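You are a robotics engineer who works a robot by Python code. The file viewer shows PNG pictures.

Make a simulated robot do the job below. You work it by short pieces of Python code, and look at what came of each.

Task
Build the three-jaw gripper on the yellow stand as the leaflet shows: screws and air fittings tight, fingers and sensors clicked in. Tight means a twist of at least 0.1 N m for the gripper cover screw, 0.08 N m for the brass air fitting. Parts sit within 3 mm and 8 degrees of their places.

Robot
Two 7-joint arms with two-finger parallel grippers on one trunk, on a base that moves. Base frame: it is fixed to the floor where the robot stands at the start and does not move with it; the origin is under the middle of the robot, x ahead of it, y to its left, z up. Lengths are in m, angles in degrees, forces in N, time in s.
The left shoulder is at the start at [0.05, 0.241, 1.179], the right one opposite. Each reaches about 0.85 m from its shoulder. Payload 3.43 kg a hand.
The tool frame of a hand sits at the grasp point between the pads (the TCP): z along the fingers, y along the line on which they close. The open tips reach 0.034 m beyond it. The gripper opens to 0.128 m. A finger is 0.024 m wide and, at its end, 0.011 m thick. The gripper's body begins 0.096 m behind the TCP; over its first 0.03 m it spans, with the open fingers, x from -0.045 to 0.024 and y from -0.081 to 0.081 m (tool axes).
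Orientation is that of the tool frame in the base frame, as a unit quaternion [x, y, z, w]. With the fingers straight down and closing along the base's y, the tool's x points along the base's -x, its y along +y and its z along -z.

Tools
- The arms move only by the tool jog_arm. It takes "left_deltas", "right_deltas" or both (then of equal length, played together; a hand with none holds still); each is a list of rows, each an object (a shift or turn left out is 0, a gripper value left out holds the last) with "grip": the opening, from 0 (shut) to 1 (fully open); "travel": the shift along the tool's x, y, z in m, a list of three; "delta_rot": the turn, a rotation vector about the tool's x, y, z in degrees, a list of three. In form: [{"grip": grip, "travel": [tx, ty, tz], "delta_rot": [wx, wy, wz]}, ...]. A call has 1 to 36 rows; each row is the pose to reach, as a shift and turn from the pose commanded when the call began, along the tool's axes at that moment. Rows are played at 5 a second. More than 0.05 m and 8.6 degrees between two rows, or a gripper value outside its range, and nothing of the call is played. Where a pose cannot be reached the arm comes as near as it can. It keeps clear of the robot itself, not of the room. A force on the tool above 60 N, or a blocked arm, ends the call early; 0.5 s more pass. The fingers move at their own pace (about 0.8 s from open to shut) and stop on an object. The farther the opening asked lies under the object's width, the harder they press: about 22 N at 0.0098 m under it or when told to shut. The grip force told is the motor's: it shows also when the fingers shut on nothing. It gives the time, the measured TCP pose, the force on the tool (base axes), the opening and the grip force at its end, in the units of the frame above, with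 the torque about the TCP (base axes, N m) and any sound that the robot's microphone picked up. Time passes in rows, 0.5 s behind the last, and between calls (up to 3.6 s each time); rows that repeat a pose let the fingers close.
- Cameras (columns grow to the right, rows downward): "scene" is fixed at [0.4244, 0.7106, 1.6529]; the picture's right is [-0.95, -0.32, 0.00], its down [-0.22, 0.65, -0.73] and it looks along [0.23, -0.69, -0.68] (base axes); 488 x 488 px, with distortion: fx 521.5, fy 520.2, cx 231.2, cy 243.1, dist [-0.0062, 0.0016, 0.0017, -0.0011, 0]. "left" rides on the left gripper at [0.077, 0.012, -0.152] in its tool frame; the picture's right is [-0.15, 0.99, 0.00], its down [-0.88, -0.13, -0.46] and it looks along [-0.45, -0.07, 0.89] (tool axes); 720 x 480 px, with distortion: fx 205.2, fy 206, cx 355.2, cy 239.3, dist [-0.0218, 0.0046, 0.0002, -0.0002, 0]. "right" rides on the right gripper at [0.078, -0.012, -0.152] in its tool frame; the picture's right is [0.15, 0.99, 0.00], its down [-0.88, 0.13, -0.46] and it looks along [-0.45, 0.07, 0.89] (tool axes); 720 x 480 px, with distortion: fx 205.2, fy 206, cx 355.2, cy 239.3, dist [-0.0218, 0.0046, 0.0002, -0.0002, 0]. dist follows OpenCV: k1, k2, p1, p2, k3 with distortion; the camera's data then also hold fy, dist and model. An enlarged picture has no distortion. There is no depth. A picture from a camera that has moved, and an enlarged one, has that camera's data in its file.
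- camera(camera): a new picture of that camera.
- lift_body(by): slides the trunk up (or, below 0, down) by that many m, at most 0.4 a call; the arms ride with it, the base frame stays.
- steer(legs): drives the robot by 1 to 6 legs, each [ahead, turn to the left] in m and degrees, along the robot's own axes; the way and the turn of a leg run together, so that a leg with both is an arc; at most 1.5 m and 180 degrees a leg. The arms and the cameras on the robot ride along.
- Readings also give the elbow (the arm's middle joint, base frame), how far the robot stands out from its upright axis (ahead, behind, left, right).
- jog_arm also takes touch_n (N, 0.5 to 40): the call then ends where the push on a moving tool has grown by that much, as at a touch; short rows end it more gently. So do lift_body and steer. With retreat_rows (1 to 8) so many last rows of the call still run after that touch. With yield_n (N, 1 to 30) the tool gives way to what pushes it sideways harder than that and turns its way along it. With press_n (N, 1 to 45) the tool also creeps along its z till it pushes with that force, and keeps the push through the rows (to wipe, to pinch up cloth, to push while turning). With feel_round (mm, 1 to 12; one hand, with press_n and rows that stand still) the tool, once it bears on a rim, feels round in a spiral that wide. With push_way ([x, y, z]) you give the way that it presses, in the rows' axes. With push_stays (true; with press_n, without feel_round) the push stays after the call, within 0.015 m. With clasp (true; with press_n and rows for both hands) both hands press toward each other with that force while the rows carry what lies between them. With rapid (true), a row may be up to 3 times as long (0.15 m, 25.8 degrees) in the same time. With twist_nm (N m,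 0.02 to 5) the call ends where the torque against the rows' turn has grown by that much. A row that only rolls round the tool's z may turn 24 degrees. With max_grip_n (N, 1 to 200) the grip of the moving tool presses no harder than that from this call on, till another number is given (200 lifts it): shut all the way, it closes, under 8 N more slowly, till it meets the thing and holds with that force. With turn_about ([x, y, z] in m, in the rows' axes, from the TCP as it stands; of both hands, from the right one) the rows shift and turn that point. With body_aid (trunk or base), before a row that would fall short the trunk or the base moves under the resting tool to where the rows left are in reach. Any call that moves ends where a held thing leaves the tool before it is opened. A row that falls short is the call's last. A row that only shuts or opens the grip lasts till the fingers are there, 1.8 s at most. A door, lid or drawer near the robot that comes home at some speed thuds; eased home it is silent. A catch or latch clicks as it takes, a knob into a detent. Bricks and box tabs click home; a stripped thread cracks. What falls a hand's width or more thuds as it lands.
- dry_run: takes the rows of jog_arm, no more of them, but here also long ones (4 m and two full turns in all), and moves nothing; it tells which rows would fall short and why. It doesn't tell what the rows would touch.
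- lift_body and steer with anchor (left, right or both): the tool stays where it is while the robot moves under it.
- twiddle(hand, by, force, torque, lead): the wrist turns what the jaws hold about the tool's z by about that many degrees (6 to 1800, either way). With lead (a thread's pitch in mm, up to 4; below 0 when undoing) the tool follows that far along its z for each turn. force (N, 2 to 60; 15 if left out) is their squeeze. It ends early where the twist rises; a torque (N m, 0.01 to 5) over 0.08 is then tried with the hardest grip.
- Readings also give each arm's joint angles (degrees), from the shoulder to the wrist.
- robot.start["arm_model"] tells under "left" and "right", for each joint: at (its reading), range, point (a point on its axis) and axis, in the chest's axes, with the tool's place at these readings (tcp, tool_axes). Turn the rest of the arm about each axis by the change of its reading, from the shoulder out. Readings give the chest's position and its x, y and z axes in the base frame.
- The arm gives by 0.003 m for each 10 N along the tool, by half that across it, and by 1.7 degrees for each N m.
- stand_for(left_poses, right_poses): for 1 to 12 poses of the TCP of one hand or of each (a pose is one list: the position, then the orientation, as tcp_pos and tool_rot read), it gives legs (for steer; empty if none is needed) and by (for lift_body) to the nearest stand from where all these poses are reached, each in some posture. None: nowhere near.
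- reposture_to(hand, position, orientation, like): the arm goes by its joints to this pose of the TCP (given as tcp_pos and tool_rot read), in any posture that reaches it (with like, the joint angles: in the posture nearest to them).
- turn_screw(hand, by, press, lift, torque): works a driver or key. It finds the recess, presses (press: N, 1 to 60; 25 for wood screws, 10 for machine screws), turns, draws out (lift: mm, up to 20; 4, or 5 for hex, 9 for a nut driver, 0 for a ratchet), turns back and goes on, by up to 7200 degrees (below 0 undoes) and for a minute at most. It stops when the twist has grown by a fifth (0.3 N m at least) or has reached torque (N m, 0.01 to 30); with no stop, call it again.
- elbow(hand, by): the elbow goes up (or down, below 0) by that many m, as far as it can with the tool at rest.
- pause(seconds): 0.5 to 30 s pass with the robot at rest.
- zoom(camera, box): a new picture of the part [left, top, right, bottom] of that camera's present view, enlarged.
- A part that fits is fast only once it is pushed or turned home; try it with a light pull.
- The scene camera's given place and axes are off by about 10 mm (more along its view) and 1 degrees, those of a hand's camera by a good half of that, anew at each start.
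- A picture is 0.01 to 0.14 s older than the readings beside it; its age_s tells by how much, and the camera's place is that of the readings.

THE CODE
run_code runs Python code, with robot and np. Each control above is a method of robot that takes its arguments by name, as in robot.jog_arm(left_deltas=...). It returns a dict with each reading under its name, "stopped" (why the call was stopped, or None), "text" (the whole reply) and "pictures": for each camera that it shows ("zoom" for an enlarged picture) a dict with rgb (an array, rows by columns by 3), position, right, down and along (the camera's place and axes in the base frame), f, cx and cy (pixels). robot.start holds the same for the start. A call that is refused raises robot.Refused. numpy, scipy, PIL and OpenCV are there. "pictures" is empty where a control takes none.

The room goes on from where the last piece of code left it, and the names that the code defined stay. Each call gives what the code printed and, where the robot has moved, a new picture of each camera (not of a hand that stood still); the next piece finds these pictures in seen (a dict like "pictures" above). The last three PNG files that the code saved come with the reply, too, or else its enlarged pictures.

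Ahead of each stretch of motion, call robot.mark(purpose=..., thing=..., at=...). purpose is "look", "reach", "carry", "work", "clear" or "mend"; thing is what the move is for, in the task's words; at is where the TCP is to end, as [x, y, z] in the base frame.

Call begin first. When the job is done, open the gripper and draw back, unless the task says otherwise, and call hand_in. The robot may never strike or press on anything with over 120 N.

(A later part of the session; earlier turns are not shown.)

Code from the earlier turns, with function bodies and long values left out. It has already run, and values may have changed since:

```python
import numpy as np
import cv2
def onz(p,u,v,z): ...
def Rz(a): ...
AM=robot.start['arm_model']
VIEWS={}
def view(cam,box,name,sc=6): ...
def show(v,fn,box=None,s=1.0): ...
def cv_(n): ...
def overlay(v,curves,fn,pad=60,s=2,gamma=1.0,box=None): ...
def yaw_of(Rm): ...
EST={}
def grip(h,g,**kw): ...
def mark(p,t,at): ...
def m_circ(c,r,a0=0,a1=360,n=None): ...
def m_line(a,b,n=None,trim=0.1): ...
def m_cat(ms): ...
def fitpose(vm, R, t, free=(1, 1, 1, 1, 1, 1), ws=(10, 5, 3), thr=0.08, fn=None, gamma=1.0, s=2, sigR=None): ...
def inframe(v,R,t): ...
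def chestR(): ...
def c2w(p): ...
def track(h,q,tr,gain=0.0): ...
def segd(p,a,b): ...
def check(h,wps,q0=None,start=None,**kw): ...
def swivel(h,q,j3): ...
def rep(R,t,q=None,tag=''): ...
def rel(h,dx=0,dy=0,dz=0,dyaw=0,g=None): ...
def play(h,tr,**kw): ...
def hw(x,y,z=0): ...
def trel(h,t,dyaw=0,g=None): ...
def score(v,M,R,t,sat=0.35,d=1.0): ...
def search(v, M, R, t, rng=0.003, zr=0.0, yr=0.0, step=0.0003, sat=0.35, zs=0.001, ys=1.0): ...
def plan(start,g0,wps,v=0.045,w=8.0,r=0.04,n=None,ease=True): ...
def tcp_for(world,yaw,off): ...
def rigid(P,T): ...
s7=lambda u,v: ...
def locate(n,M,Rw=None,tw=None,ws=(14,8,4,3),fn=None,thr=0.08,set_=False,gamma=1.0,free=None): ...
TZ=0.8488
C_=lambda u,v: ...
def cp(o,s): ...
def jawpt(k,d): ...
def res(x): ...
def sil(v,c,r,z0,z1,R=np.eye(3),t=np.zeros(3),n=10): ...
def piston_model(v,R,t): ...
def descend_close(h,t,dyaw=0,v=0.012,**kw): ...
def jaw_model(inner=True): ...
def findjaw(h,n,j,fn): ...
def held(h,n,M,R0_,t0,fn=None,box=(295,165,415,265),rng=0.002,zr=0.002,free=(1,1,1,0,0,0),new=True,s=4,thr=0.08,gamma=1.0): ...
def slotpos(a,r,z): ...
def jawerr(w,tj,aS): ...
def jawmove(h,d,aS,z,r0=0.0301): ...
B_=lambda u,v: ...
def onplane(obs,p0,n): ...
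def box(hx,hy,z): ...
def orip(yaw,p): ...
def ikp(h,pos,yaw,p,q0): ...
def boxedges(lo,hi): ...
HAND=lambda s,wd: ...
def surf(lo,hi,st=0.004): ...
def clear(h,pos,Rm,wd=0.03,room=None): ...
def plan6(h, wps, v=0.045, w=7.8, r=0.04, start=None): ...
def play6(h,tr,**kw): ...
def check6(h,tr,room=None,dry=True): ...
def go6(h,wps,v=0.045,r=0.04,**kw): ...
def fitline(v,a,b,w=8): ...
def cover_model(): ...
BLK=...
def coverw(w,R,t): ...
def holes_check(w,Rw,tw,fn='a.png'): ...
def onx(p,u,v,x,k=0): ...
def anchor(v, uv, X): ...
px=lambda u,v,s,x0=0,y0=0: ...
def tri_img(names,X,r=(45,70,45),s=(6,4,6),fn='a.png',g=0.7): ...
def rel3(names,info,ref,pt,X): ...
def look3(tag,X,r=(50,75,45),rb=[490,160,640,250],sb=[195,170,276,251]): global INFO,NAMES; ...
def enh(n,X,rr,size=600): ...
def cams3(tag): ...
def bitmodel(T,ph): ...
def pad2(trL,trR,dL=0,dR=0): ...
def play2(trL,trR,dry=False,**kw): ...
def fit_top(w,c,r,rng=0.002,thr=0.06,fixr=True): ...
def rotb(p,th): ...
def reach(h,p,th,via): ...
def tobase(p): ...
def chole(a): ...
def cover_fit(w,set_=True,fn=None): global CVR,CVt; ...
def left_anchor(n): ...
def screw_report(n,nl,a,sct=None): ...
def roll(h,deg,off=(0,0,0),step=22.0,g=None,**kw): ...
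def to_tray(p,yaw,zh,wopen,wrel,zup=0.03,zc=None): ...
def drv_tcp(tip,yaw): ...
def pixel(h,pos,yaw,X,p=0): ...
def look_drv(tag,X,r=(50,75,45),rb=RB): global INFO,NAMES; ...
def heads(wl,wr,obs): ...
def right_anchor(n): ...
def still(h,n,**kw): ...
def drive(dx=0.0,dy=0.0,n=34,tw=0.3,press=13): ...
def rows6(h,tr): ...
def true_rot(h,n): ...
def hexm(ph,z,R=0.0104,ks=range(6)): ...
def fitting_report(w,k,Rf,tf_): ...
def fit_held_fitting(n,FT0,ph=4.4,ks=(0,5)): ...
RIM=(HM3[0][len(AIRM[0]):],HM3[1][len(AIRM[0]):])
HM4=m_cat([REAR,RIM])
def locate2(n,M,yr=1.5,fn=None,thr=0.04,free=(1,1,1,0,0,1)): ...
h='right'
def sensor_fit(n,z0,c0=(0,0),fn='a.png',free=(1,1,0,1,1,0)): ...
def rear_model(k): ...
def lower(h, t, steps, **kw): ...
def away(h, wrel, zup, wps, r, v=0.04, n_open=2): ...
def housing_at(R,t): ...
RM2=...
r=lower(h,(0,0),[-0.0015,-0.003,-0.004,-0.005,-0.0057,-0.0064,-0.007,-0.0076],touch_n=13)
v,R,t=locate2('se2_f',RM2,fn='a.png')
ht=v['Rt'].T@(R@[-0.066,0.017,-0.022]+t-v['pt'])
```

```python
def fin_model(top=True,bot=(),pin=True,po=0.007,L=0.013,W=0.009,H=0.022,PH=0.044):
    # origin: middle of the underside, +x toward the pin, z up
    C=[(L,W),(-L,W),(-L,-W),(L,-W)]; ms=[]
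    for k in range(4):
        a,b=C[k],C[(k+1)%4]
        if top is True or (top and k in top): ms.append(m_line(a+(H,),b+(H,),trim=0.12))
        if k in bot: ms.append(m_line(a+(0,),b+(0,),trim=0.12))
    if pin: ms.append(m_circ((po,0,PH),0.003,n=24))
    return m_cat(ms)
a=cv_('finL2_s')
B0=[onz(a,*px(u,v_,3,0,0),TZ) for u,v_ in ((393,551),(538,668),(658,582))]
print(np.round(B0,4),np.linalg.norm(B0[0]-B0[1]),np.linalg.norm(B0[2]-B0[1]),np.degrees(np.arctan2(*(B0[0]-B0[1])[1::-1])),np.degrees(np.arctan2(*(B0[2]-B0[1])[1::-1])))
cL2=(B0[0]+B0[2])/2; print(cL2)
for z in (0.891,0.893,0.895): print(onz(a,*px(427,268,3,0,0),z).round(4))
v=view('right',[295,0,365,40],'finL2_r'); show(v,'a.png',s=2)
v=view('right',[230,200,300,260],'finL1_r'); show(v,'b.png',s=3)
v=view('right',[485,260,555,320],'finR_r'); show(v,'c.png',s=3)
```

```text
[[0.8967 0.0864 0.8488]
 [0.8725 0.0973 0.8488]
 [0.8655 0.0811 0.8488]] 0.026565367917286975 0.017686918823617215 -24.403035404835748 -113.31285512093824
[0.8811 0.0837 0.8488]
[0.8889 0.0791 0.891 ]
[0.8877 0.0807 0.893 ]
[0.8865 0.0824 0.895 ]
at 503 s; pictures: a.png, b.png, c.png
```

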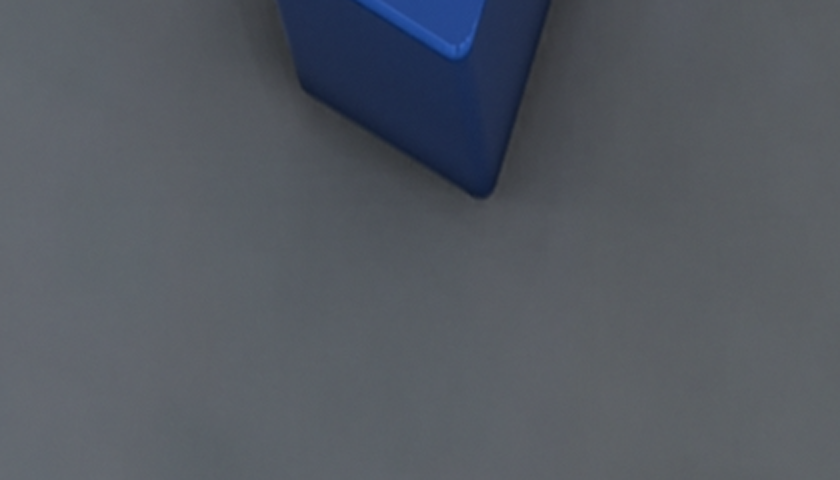

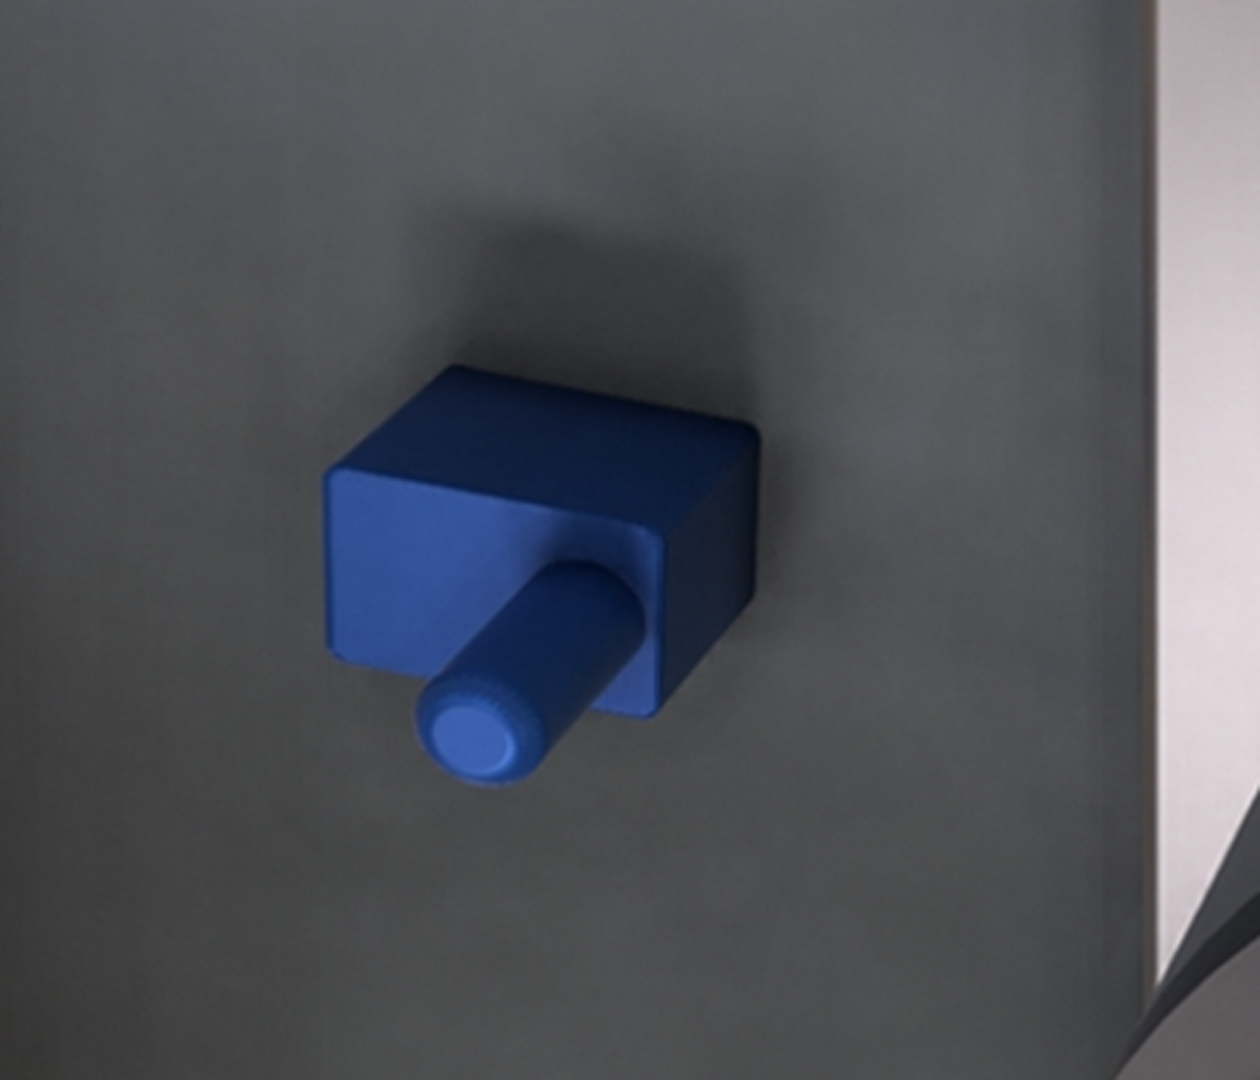

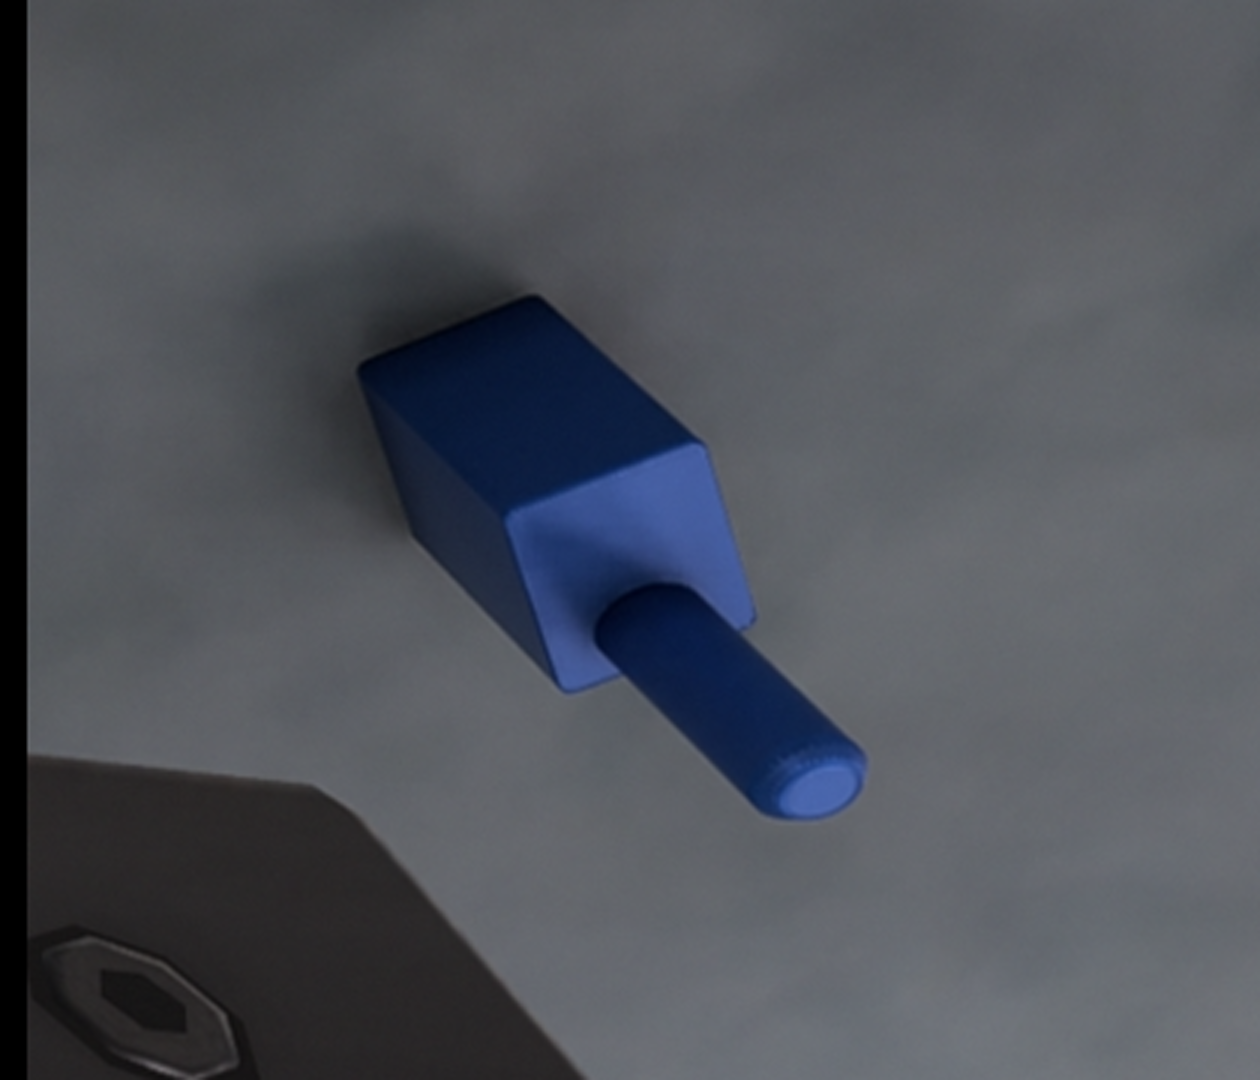

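```python
def post_model(top=True,low=True):
    ms=[]
    for (L,W,z,use) in ((0.006,0.003,0.0,top),(0.008,0.005,-0.002,low)):
        C=[(L,W),(-L,W),(-L,-W),(L,-W)]
        if use:
            for k in range(4): ms.append(m_line(C[k]+(z,),C[(k+1)%4]+(z,),n=12,trim=0.15))
    return m_cat(ms)
PM=post_model()
POST={}
for n,M in (('f2e',HM4),('f2f',HM4),('se1_cl',m_cat([BLK,RIM]))):
    v,R,t=locate2(n,M); cur=[]
    for ang in (60,180,300):
        Rp=R@Rz(ang).as_matrix(); tp=t+Rp@[0.0305,0,0.024]
        R2,t2,s=search(v,PM,Rp,tp,rng=0.002,step=0.0003,yr=3,ys=1.5)
        R2,t2,q=fitpose([(v,PM)],R2,t2,free=(1,1,0,0,0,1),ws=(4,3),thr=0.05)
        loc=Rp.T@(t2-t); dy=np.degrees(np.arctan2(*(Rp.T@R2)[1::-1,0]))
        print(' ',ang,(loc*1000).round(2),round(dy,2),q); POST.setdefault(ang,[]).append(np.r_[loc,dy]); cur.append(PM[0]@R2.T+t2)
    if n=='f2f': overlay(v,cur,'a.png',s=2.5)
v=view('right',[560,0,720,110],'leaf_r'); show(v,'b.png',s=2)
show(VIEWS['S0'],'c.png',box=[1160,880,1320,1090],s=8)
```

```text
f2e housing at [-0.46  0.73 -0.45] yaw 171.52 (0.24, 148, 208)
  60 [29.78  0.12 24.  ] -0.42 (0.7, 80, 96)
  180 [30.5   0.14 24.  ] 0.24 (0.41, 72, 96)
  300 [30.06 -0.41 24.  ] 0.01 (0.33, 84, 96)
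f2f housing at [-1.16  1.05  0.63] yaw 172.26 (0.21, 165, 208)
  60 [29.91  0.17 24.  ] -0.09 (0.46, 68, 96)
  180 [30.52  0.07 24.  ] 0.14 (0.64, 63, 96)
  300 [29.96 -0.41 24.  ] 0.05 (0.3, 84, 96)
se1_cl housing at [-0.37 -0.43  0.41] yaw 172.13 (0.36, 232, 316)
  60 [30.18  0.63 24.  ] -0.77 (0.41, 56, 96)
  180 [30.59 -0.45 24.  ] -0.38 (0.31, 69, 96)
  300 [29.27 -0.13 24.  ] 0.28 (0.42, 83, 96)
at 503 s; pictures: a.png, b.png, c.png
```

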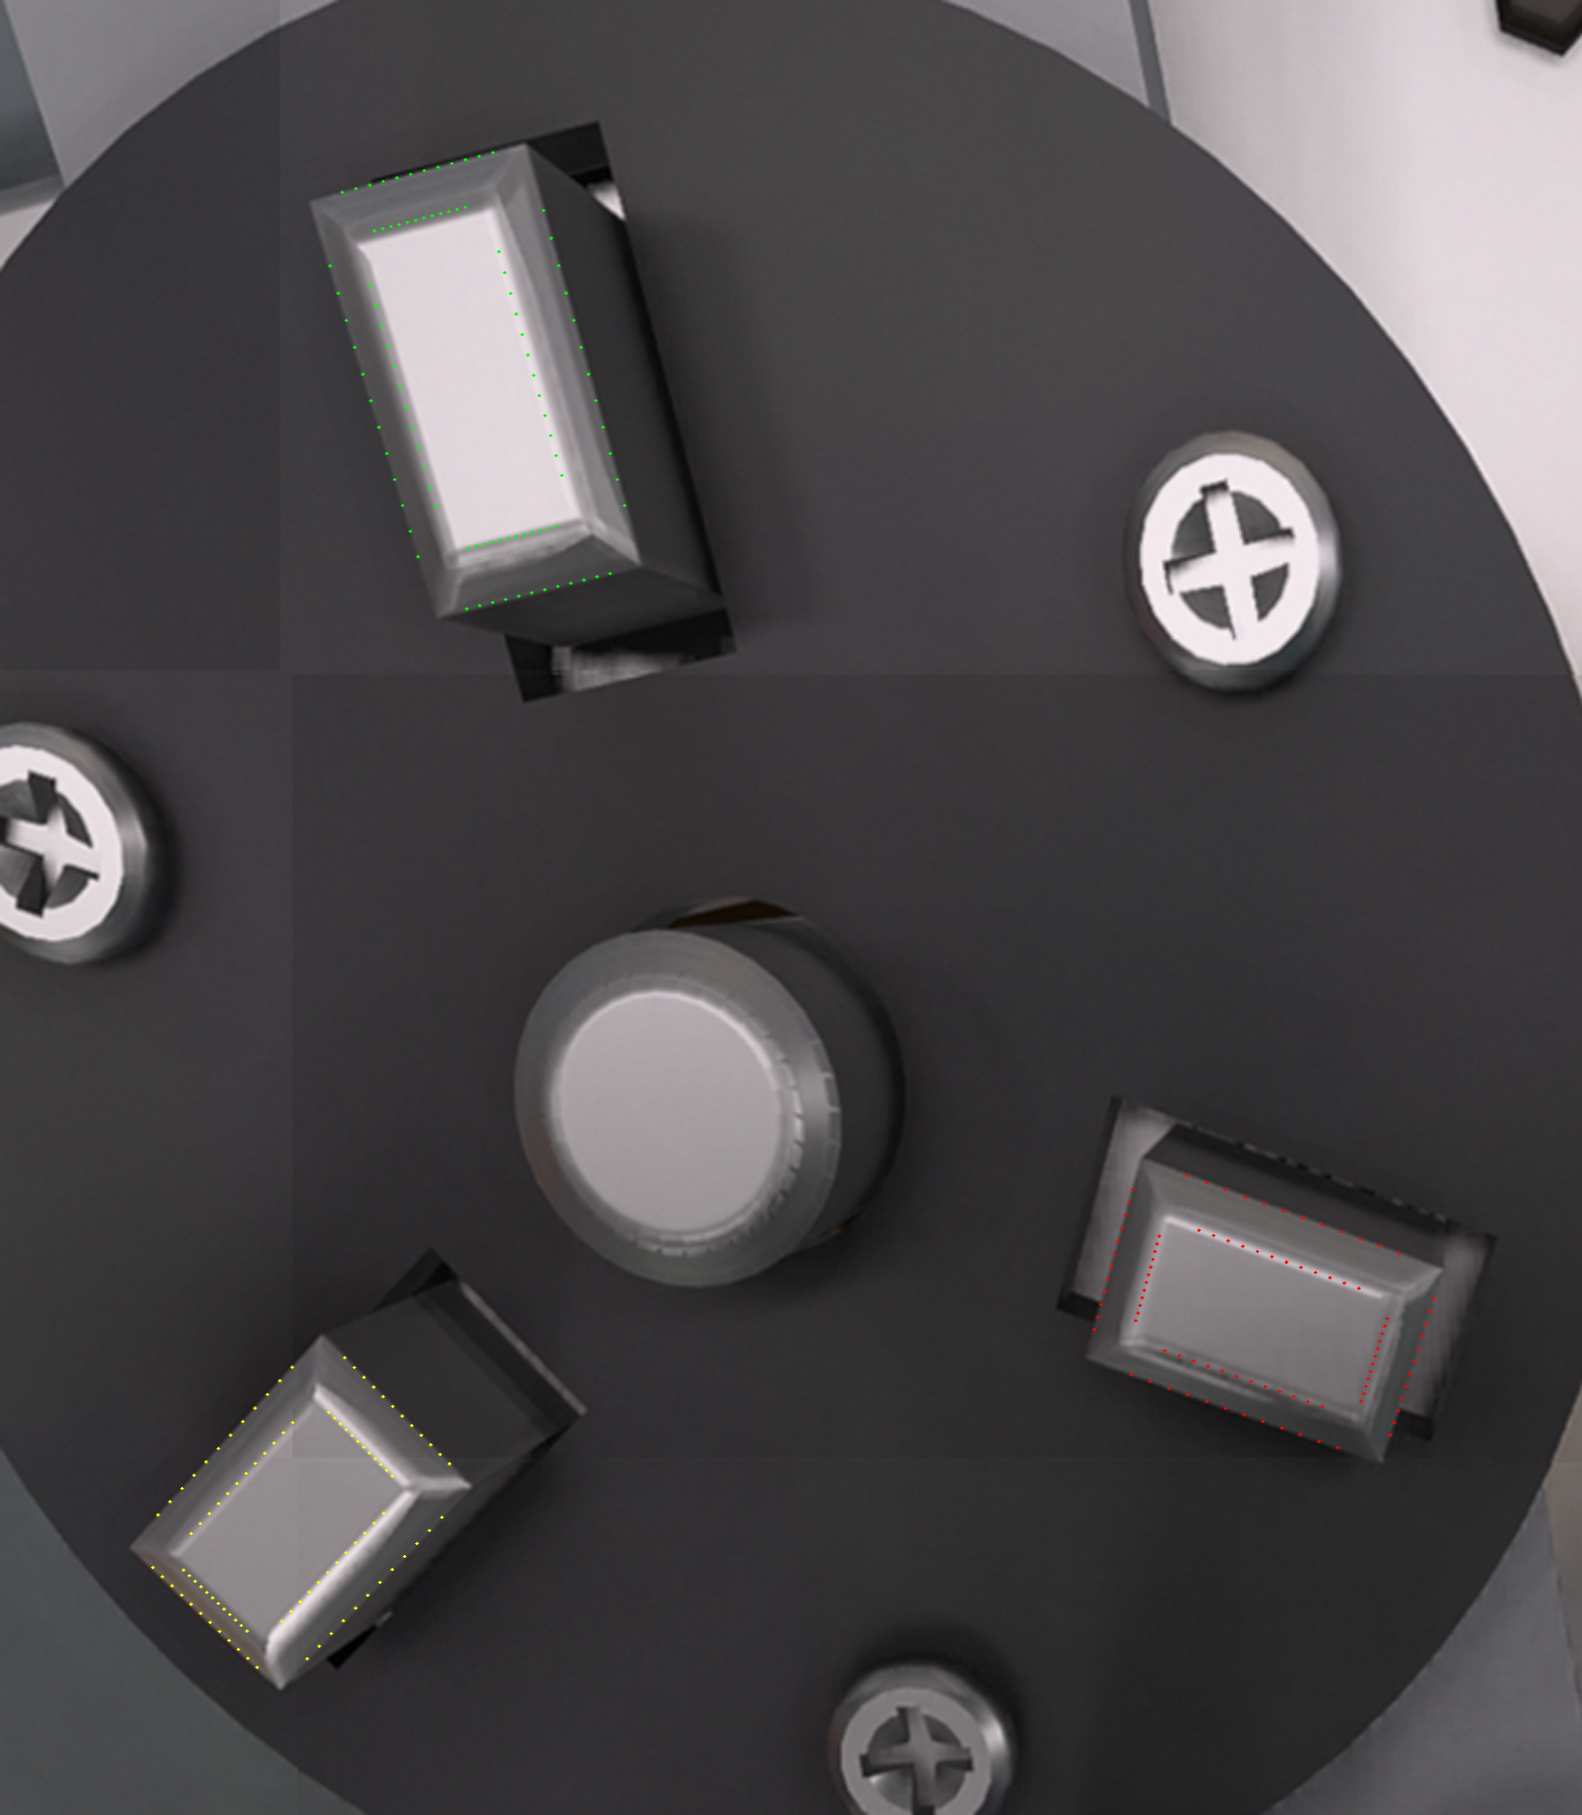

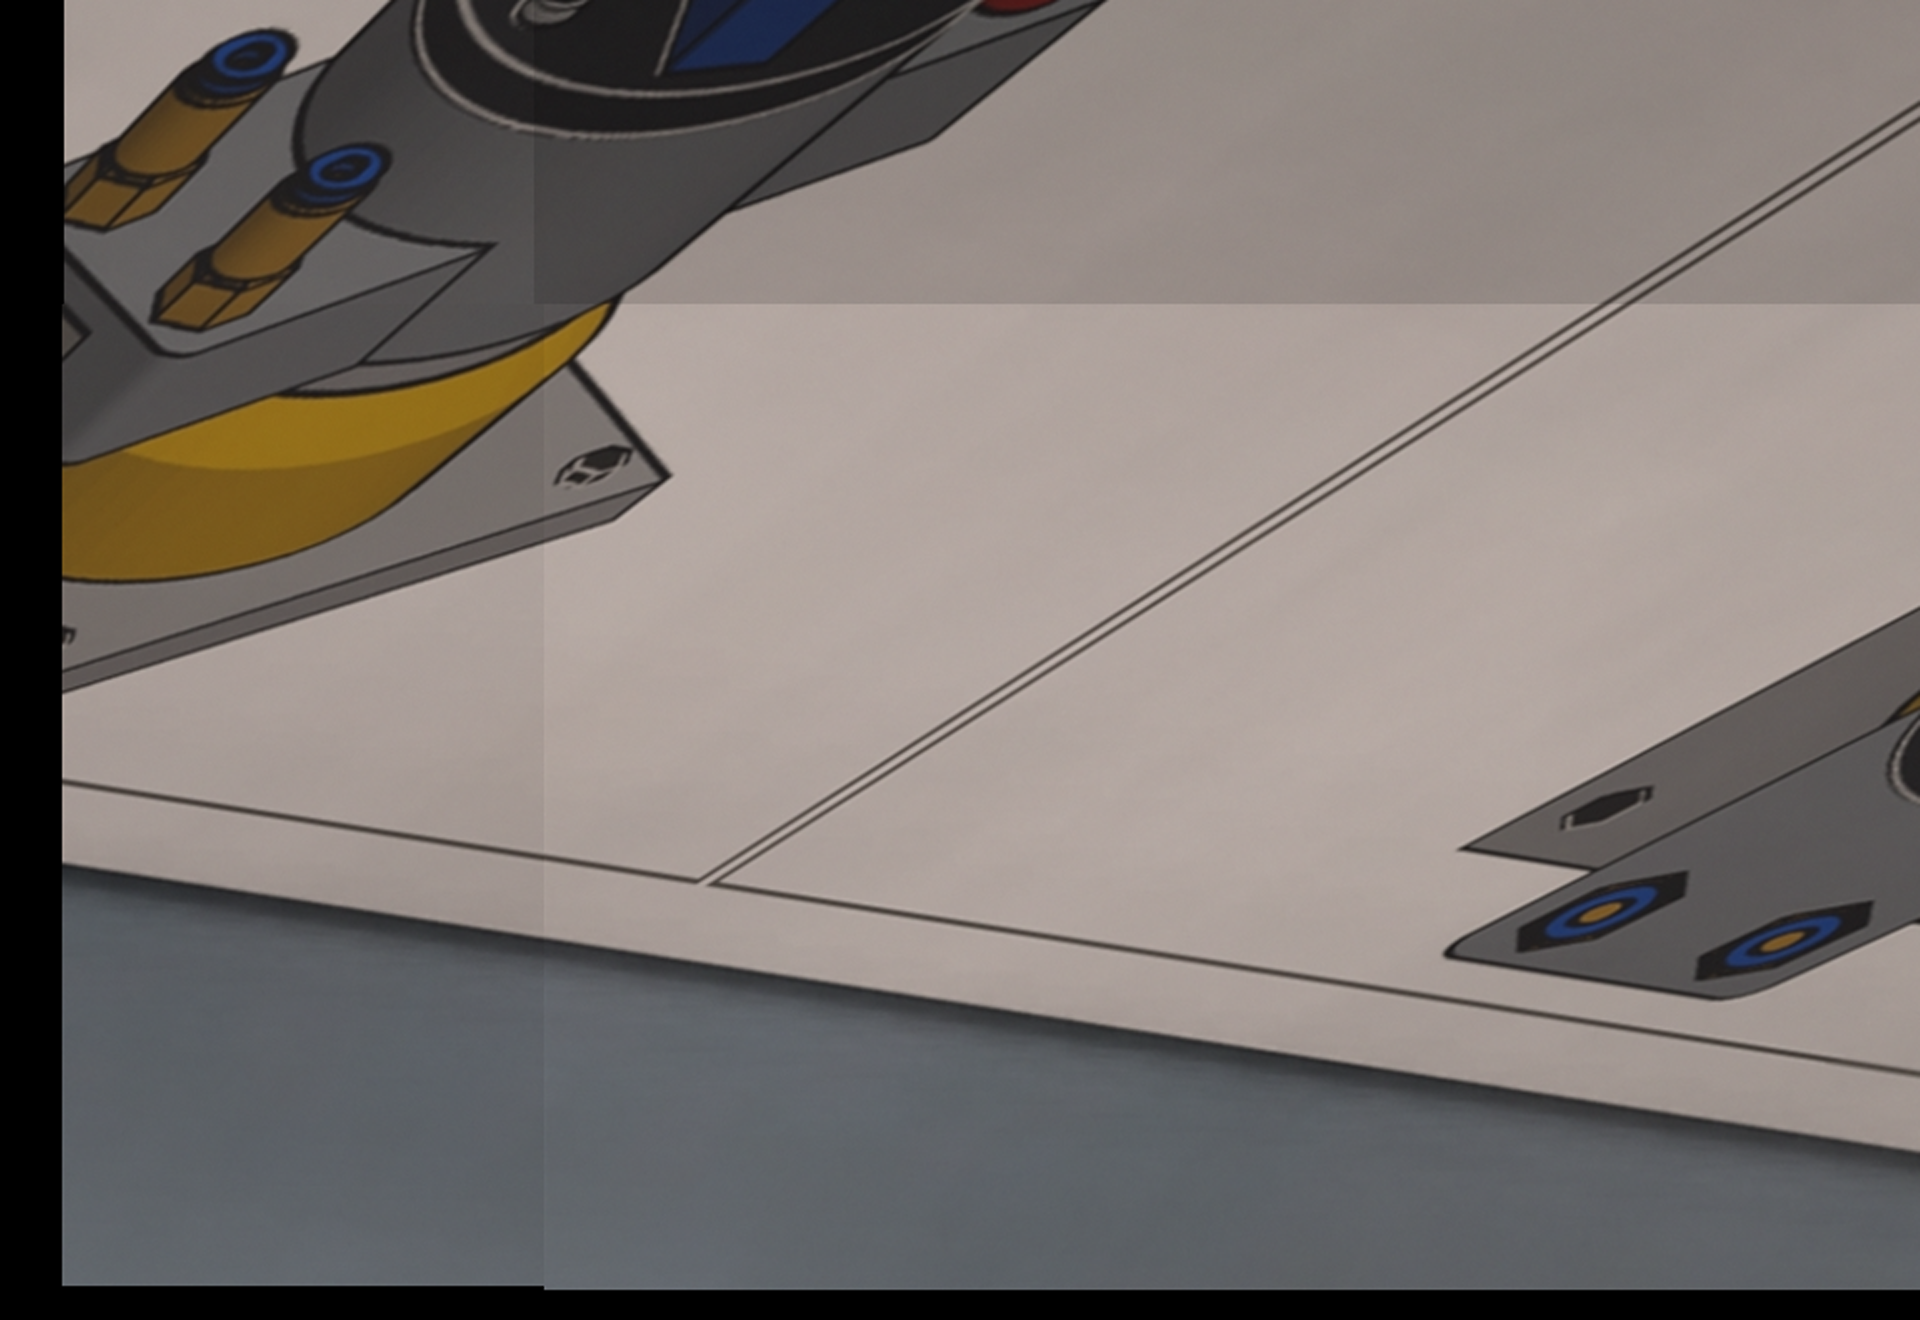

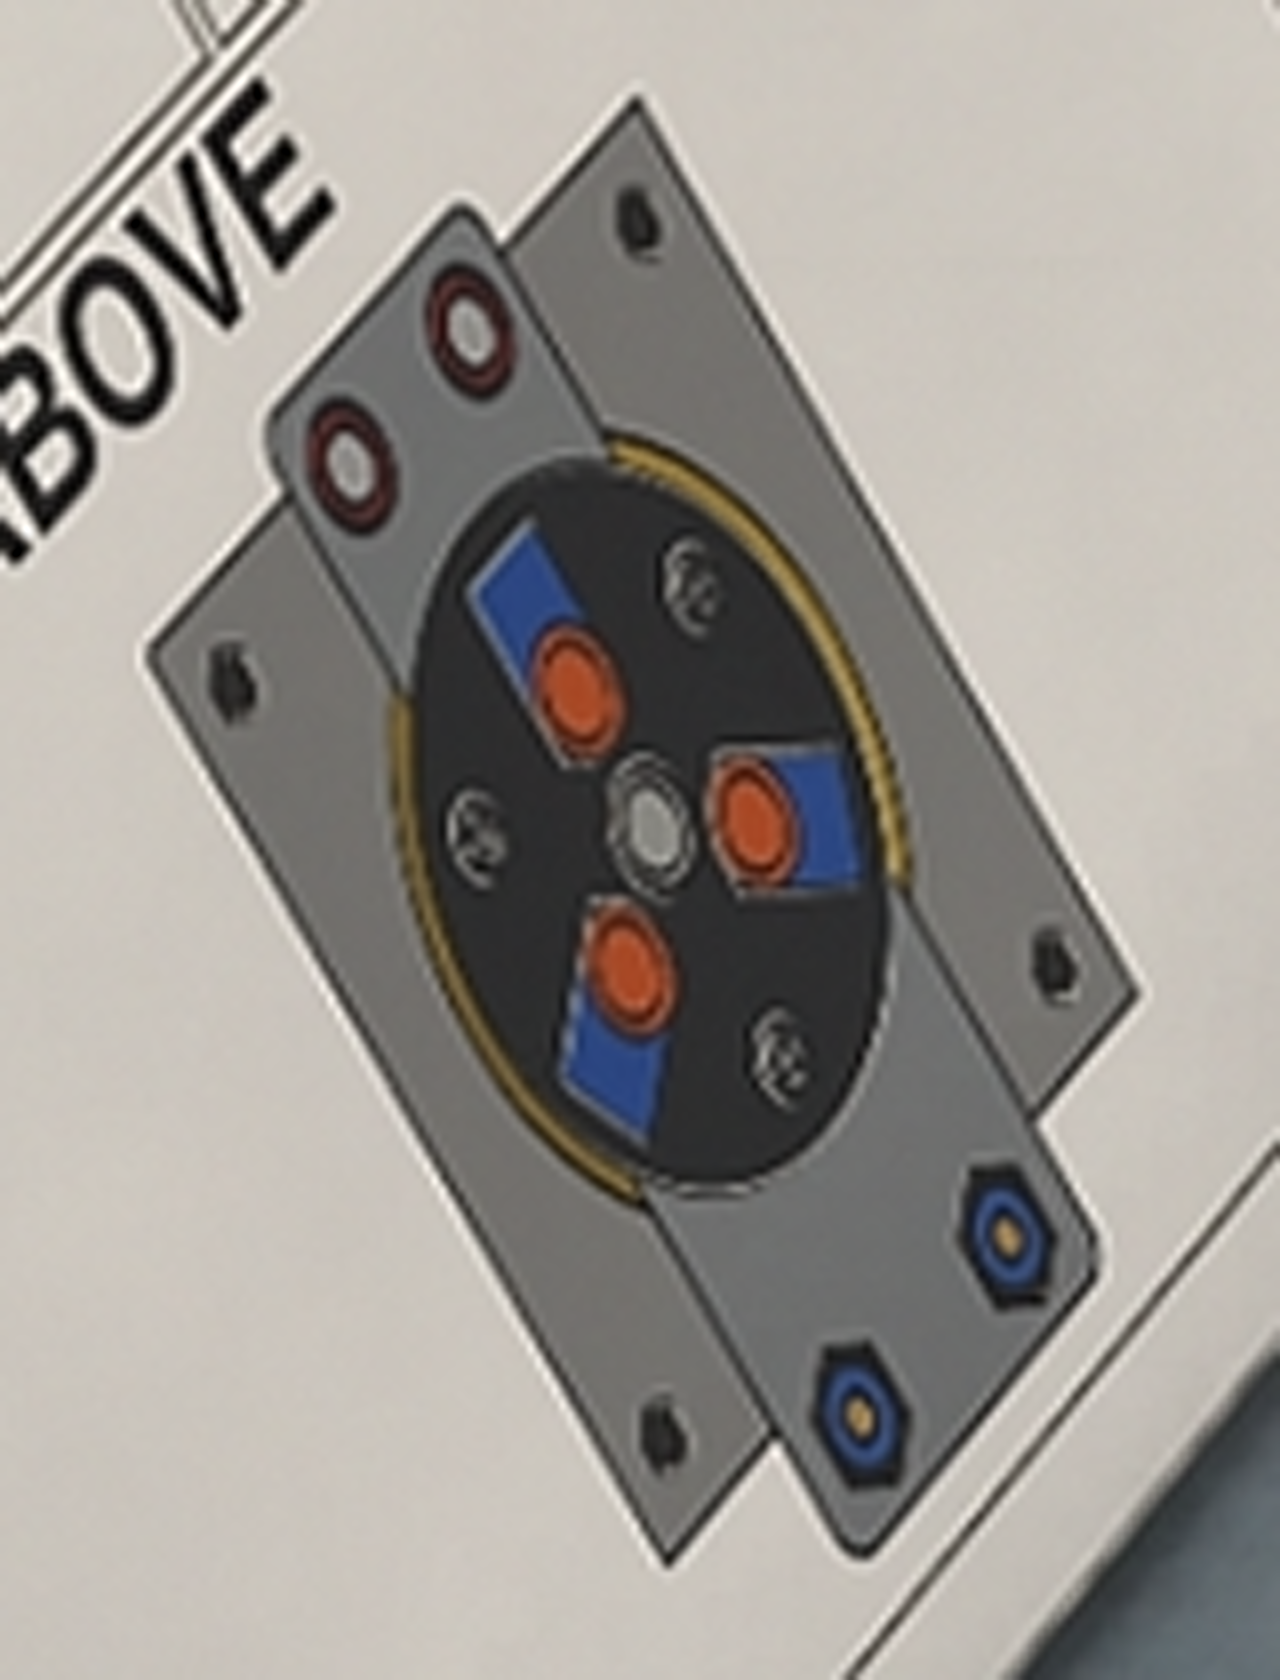

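```python
src=np.array([(470,332),(351,466),(1008,1237),(861,1416),(653,826)],float); dst=np.array([(17,66),(-17,66),(22,-78),(-22,-78),(0,0)],float)
Hm,_=cv2.findHomography(src,dst,0)
f=lambda p:cv2.perspectiveTransform(np.array(p,float)[None],Hm)[0]
print(f(src).round(2))
tp=f([(576,692),(754,822),(632,968)]); print('tips',tp.round(1),np.hypot(*tp.T).round(2))
for pr in (((470,598),(529,521)),((840,746),(861,892)),((562,1082),(647,1142)),((714,748),(739,894))):
    q=f(pr); print(np.hypot(*q.mean(0)).round(2),np.linalg.norm(q[0]-q[1]).round(2))
print('screws',np.hypot(*f([(692,585),(478,837),(782,1057)]).T))
# finger shape from several pictures
def fit_fin(names,c,ang,models,fn=None):
    vm=[(cv_(n),M) for n,M in zip(names,models)]
    R=Rz(ang).as_matrix(); R,t,s=search(vm[0][0],vm[0][1],R,np.r_[c,TZ],rng=0.002,step=0.0004,yr=3,ys=1.5)
    R,t,q=fitpose(vm,R,t,free=(1,1,0,0,0,1),ws=(4,3),thr=0.04,fn=fn,s=4,gamma=0.7)
    print(names,t.round(4),np.degrees(np.arctan2(R[1,0],R[0,0])).round(2),q); return R,t
for n,c,ang,bot in (('finL1_f',(0.6267,0.2036),-102,(3,)),('finL1_r',(0.6267,0.2036),-102,(0,3)),('finR_f',(0.5203,-0.2223),-149,(1,2)),('finR_r',(0.5203,-0.2223),-149,(1,2)),('finL2_s',(0.8811,0.0837),-24,(0,1))):
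    R,t=fit_fin([n],c,ang,[fin_model(bot=bot,pin=False)],fn={'finL1_r':'a.png','finR_f':'b.png'}.get(n))
    for PH in (0.042,0.044):
        x,q,k=fit_top(cv_(n),t+R@[0.007,0,PH],0.003,rng=0.002); print('   pin',PH,((R.T@(x[:3]-t))*1000).round(2),q)
```

```text
[[ 16.99  66.  ]
 [-17.06  65.98]
 [ 21.95 -78.01]
 [-22.01 -78.  ]
 [  0.11   0.02]]
tips [[ -0.1  20.9]
 [ 18.4 -10.7]
 [-17.6 -10.9]] [20.91 21.24 20.76]
41.52 17.99
41.61 19.45
42.38 17.28
15.55 19.32
screws [36.1137 36.2528 35.7525]
['finL1_f'] [0.6266 0.2035 0.8488] -101.68 (0.33, 72, 87)
   pin 0.042 [ 6.01 -0.09 42.  ] 0.12
   pin 0.044 [ 7.21  0.05 44.  ] 0.12
['finL1_r'] [0.6265 0.2033 0.8488] -101.85 (0.34, 98, 108)
   pin 0.042 [ 6.64 -1.42 42.  ] 0.38
   pin 0.044 [ 7.5  -0.14 44.  ] 0.3
['finR_f'] [ 0.5204 -0.2227  0.8488] -147.89 (0.6, 81, 108)
   pin 0.042 [ 9.38  1.36 42.  ] 0.23
   pin 0.044 [ 7.61 -0.   44.  ] 0.25
['finR_r'] [ 0.5203 -0.2235  0.8488] -148.0 (0.15, 96, 108)
   pin 0.042 [10.67  0.73 42.  ] 0.26
   pin 0.044 [ 8.17 -0.51 44.  ] 0.48
['finL2_s'] [0.8808 0.0838 0.8488] -24.27 (0.27, 94, 108)
   pin 0.042 [10.17 -1.11 42.  ] 0.42
   pin 0.044 [ 8.39 -0.1  44.  ] 0.42
at 503 s; pictures: a.png, b.png
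```

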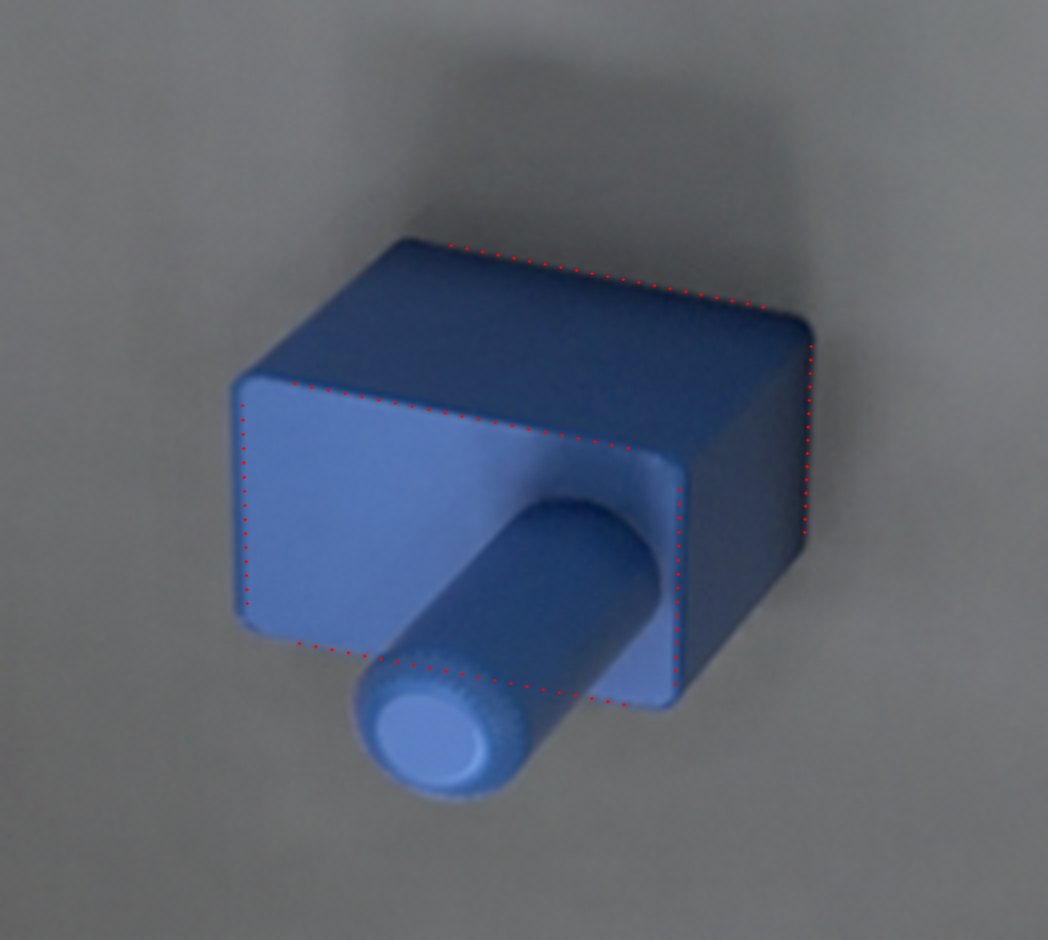

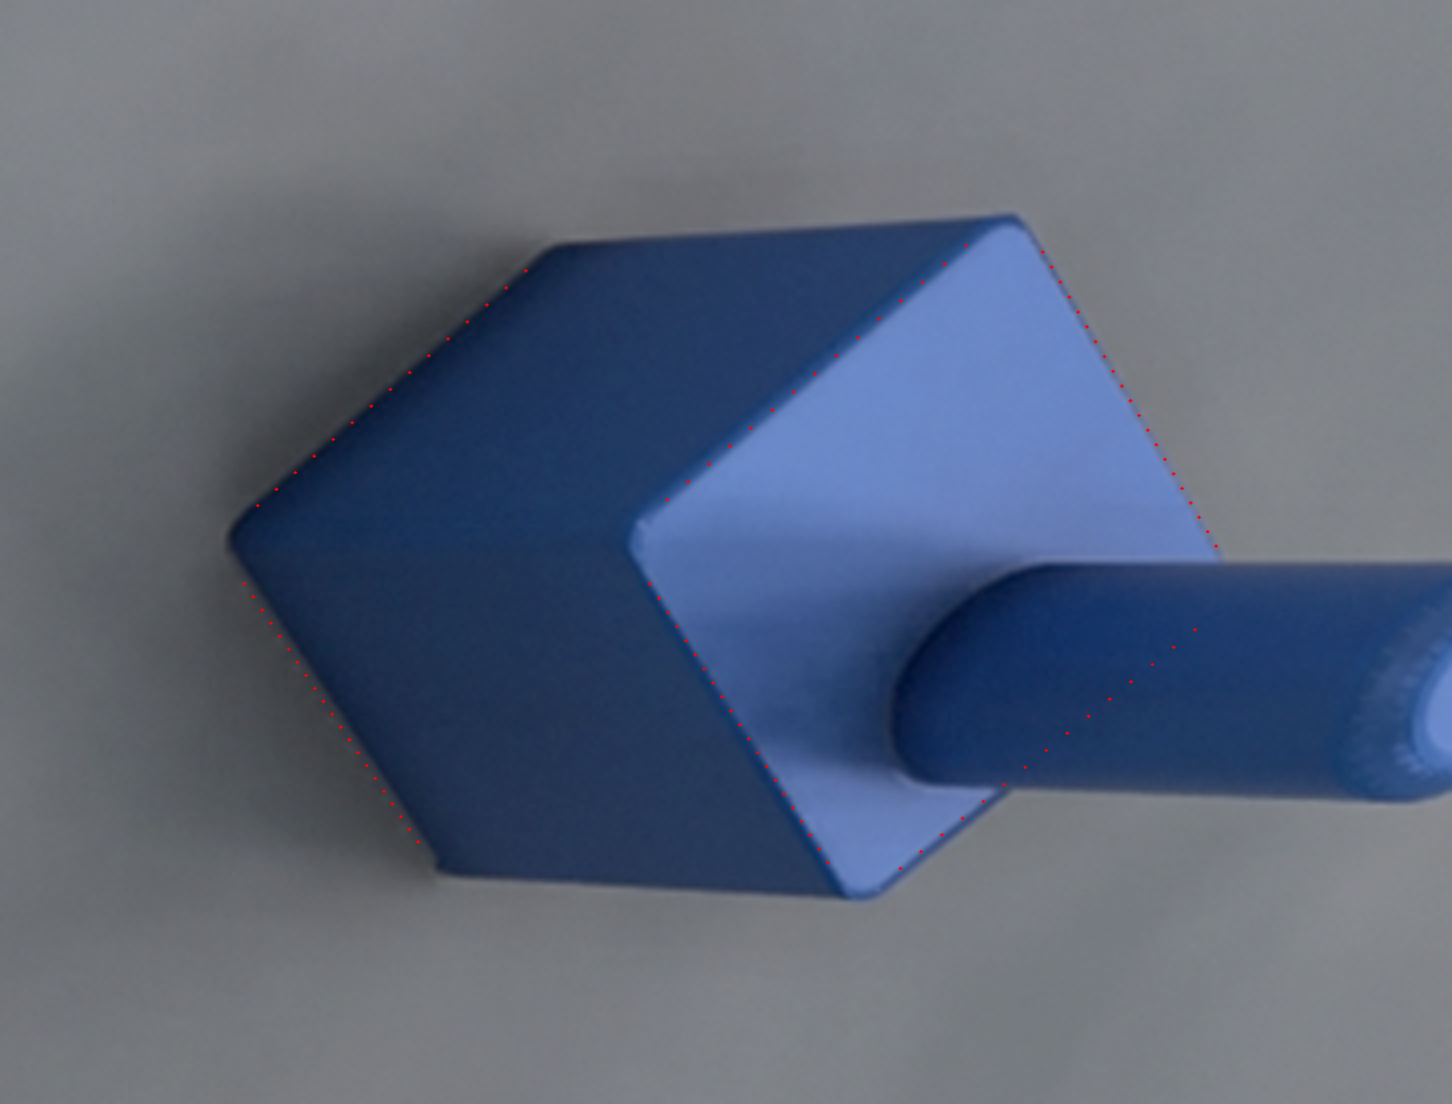

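```python
FL,PO,SO=0.0135,0.0075,-0.0015
def socket(c,ang): return np.array(c[:2])+SO*np.array([np.cos(np.radians(ang)),np.sin(np.radians(ang))])
FIN={'R':((0.5204,-0.2229),-148.0),'L1':((0.6265,0.2034),-101.8),'L2':((0.8810,0.0838),-24.3)}
h='right'
EST[h][:3]=(0.6776,0.0583,0.9800)
p=socket(*FIN['R']); yw=-148.0
tr=away(h,0.0225,0.055,[(0.62,-0.06,1.03,-173,0.028),(p[0],p[1],0.975,yw,0.034),(p[0],p[1],0.914,yw,0.034)],r=[0.015,0.06,0.03])
check6(h,tr); print(tr[:,:4].round(3).tolist())
print(robot.dry_run(left_deltas=rows6('left',np.array([[0.80,0.15,1.1,-20,0.3,0],[0.882,0.083,0.889,-24.3,0.2,0],[0.80,0.1,1.06,10,0.2,0],[0.597,0.060,1.007,52.7,0.2,0],[0.627,0.205,0.889,78.2,0.2,0],[0.604,0.112,1.007,112.7,0.2,0]])))['text'])
```

```text
18 rows, clearance {'red': 146, 'bar': 188, 'green': 194, 'block': 170}
right hand would fall short: row 14, 15, 16, 17, 18 (row 14: joint 4 at its end (1 is at the shoulder); short by 0.018 m and 1.0 degrees; the last pose is in reach with the trunk moved by 0.05 m; with body_aid the robot looks for a place from which the rows are in reach)
[[0.678, 0.058, 0.98, -187.5], [0.678, 0.058, 0.98, -187.5], [0.678, 0.058, 0.993, -187.5], [0.678, 0.058, 1.019, -187.5], [0.666, 0.034, 1.034, -184.503], [0.649, 0.0, 1.033, -180.404], [0.633, -0.033, 1.03, -176.23], [0.616, -0.065, 1.025, -171.847], [0.597, -0.097, 1.017, -167.276], [0.579, -0.128, 1.007, -162.575], [0.56, -0.158, 0.997, -157.861], [0.542, -0.189, 0.986, -153.148], [0.525, -0.216, 0.969, -148.913], [0.522, -0.222, 0.945, -148.0], [0.522, -0.222, 0.928, -148.0], [0.522, -0.222, 0.919, -148.0], [0.522, -0.222, 0.915, -148.0], [0.522, -0.222, 0.914, -148.0]]
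left hand would fall short: row 4, 5, 6 (row 4: the arm would meet the other arm; short by 0.214 m and 42.0 degrees; another posture of the arm reaches the last pose; with body_aid the robot looks for a place from which the rows are in reach)
at 503 s; pictures: scene
```

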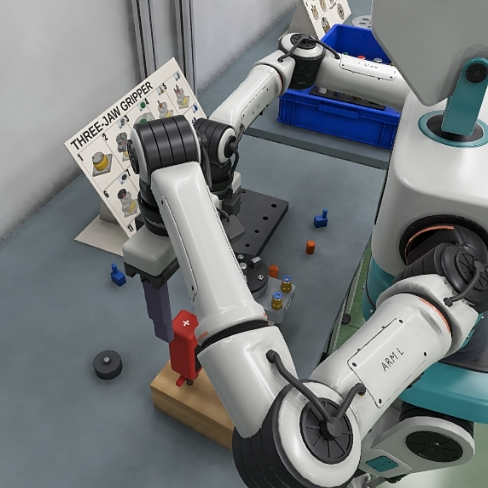

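```python
print(AM['right']['range'])
def tcp6(world,yaw,pitch,off): return np.array(world)-orip(yaw,pitch).apply(np.array(off))
for pt_ in (-6,-9,-12,-15):
    g_=tcp6(np.r_[p,TZ+0.008],yw,pt_,(0,0,0.0345)); hv=g_+[0,0,0.026]
    po=hw(-0.0305,0,0.008); e_=tcp6(po+[0,0,0.008],-187.8,pt_,(0,0,0.0345))
    tr=away(h,0.0225,0.055,[(0.62,-0.06,1.03,-173,0.028,pt_/2),(hv[0],hv[1],0.975,yw,0.034,pt_),(g_[0],g_[1],g_[2],yw,0.034,pt_),(g_[0],g_[1],1.0,yw,0.034,pt_),(e_[0],e_[1],1.06,-187.8,0.034,pt_),(e_[0],e_[1],e_[2],-187.8,0.034,pt_)],r=[0.015,0.06,0.03,0.001,0.03,0.02],v=0.048)
    print(pt_,g_.round(4),e_.round(4),len(tr),robot.dry_run(right_deltas=rows6(h,tr[1:37]))['text'])
```

```text
[[-66.0, 170.0], [-23.0, 147.0], [-147.0, 147.0], [2.0, 144.0], [-164.0, 164.0], [-115.0, 115.0], [-172.0, 172.0]]
-6 [ 0.5247 -0.2202  0.8911] [0.6492 0.0797 1.0088] 26 every row is in reach
-9 [ 0.5262 -0.2192  0.8909] [0.651  0.0795 1.0086] 26 every row is in reach
-12 [ 0.5278 -0.2183  0.8905] [0.6528 0.0793 1.0082] 26 every row is in reach
-15 [ 0.5292 -0.2174  0.8901] [0.6545 0.079  1.0078] 26 every row is in reach
at 503 s; pictures: scene
```

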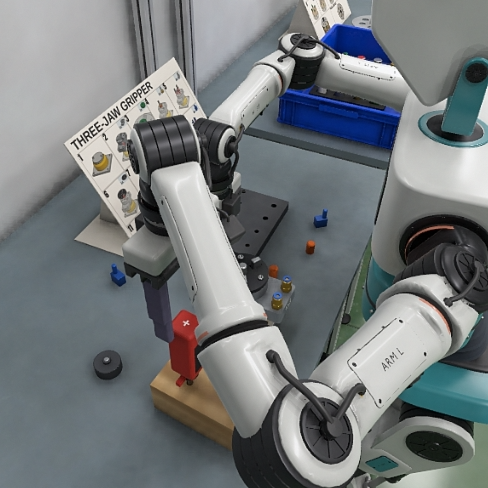

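```python
pt_=-10.0
g_=tcp6(np.r_[p,TZ+0.007],yw,pt_,(0,0,0.0345)); hv=g_+[0,0,0.026]
tr=away(h,0.0225,0.055,[(0.62,-0.06,1.03,-173,0.028,-5),(hv[0],hv[1],0.975,yw,0.034,pt_),(hv[0],hv[1],hv[2],yw,0.034,pt_)],r=[0.015,0.06,0.03])
mark('clear','red sensor',rel(h,dz=0.05))
r=play6(h,tr[:2])
mark('reach','blue finger',hv)
r=play6(h,tr[2:])
v=view('right',[295,170,415,265],'fR_a'); show(v,'a.png',s=2)
FM=lambda **kw: fin_model(po=PO,L=FL,**kw)
R,t=fit_fin(['fR_a'],FIN['R'][0],FIN['R'][1],[FM(bot=(1,))],fn='b.png')
v=cv_('fR_a'); print(v['pt'],yaw_of(v['Rt']))
```

```text
t 504.5 | stopped: None
  right tcp [0.6767, 0.0592, 0.9786] yaw 172.43 tilt [0.12 0.11] est [   0.6776    0.0583    0.98   -187.5   ] F [-0.1, 0.4, 0.1] T [0.02, -0.04, 0.0] w 0.023 gf 0.1 q [100.6, -3.1, -94.5, 80.1, -78.7, 86.8, 88.3]
  >> right joints allow a turn about the tool's z of: [90.0, -260.0]
t 508.1 | stopped: None
  right tcp [0.5276, -0.2204, 0.9157] yaw -147.72 tilt [-8.52 -5.44] est [   0.5268   -0.2189    0.9158 -148.    ] F [0.2, 0.0, 0.5] T [0.01, -0.01, -0.02] w 0.0337 gf 0.0 q [90.3, 50.0, -95.6, 135.8, -85.8, 92.4, 51.9]
  >> right joints allow a turn about the tool's z of: [120.0, -220.0]
['fR_a'] [ 0.5199 -0.2237  0.8488] -148.11 (0.35, 83, 113)
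[ 0.5281 -0.2199  0.9153] -147.79445604162214
at 508 s; pictures: scene, right, a.png, b.png
```

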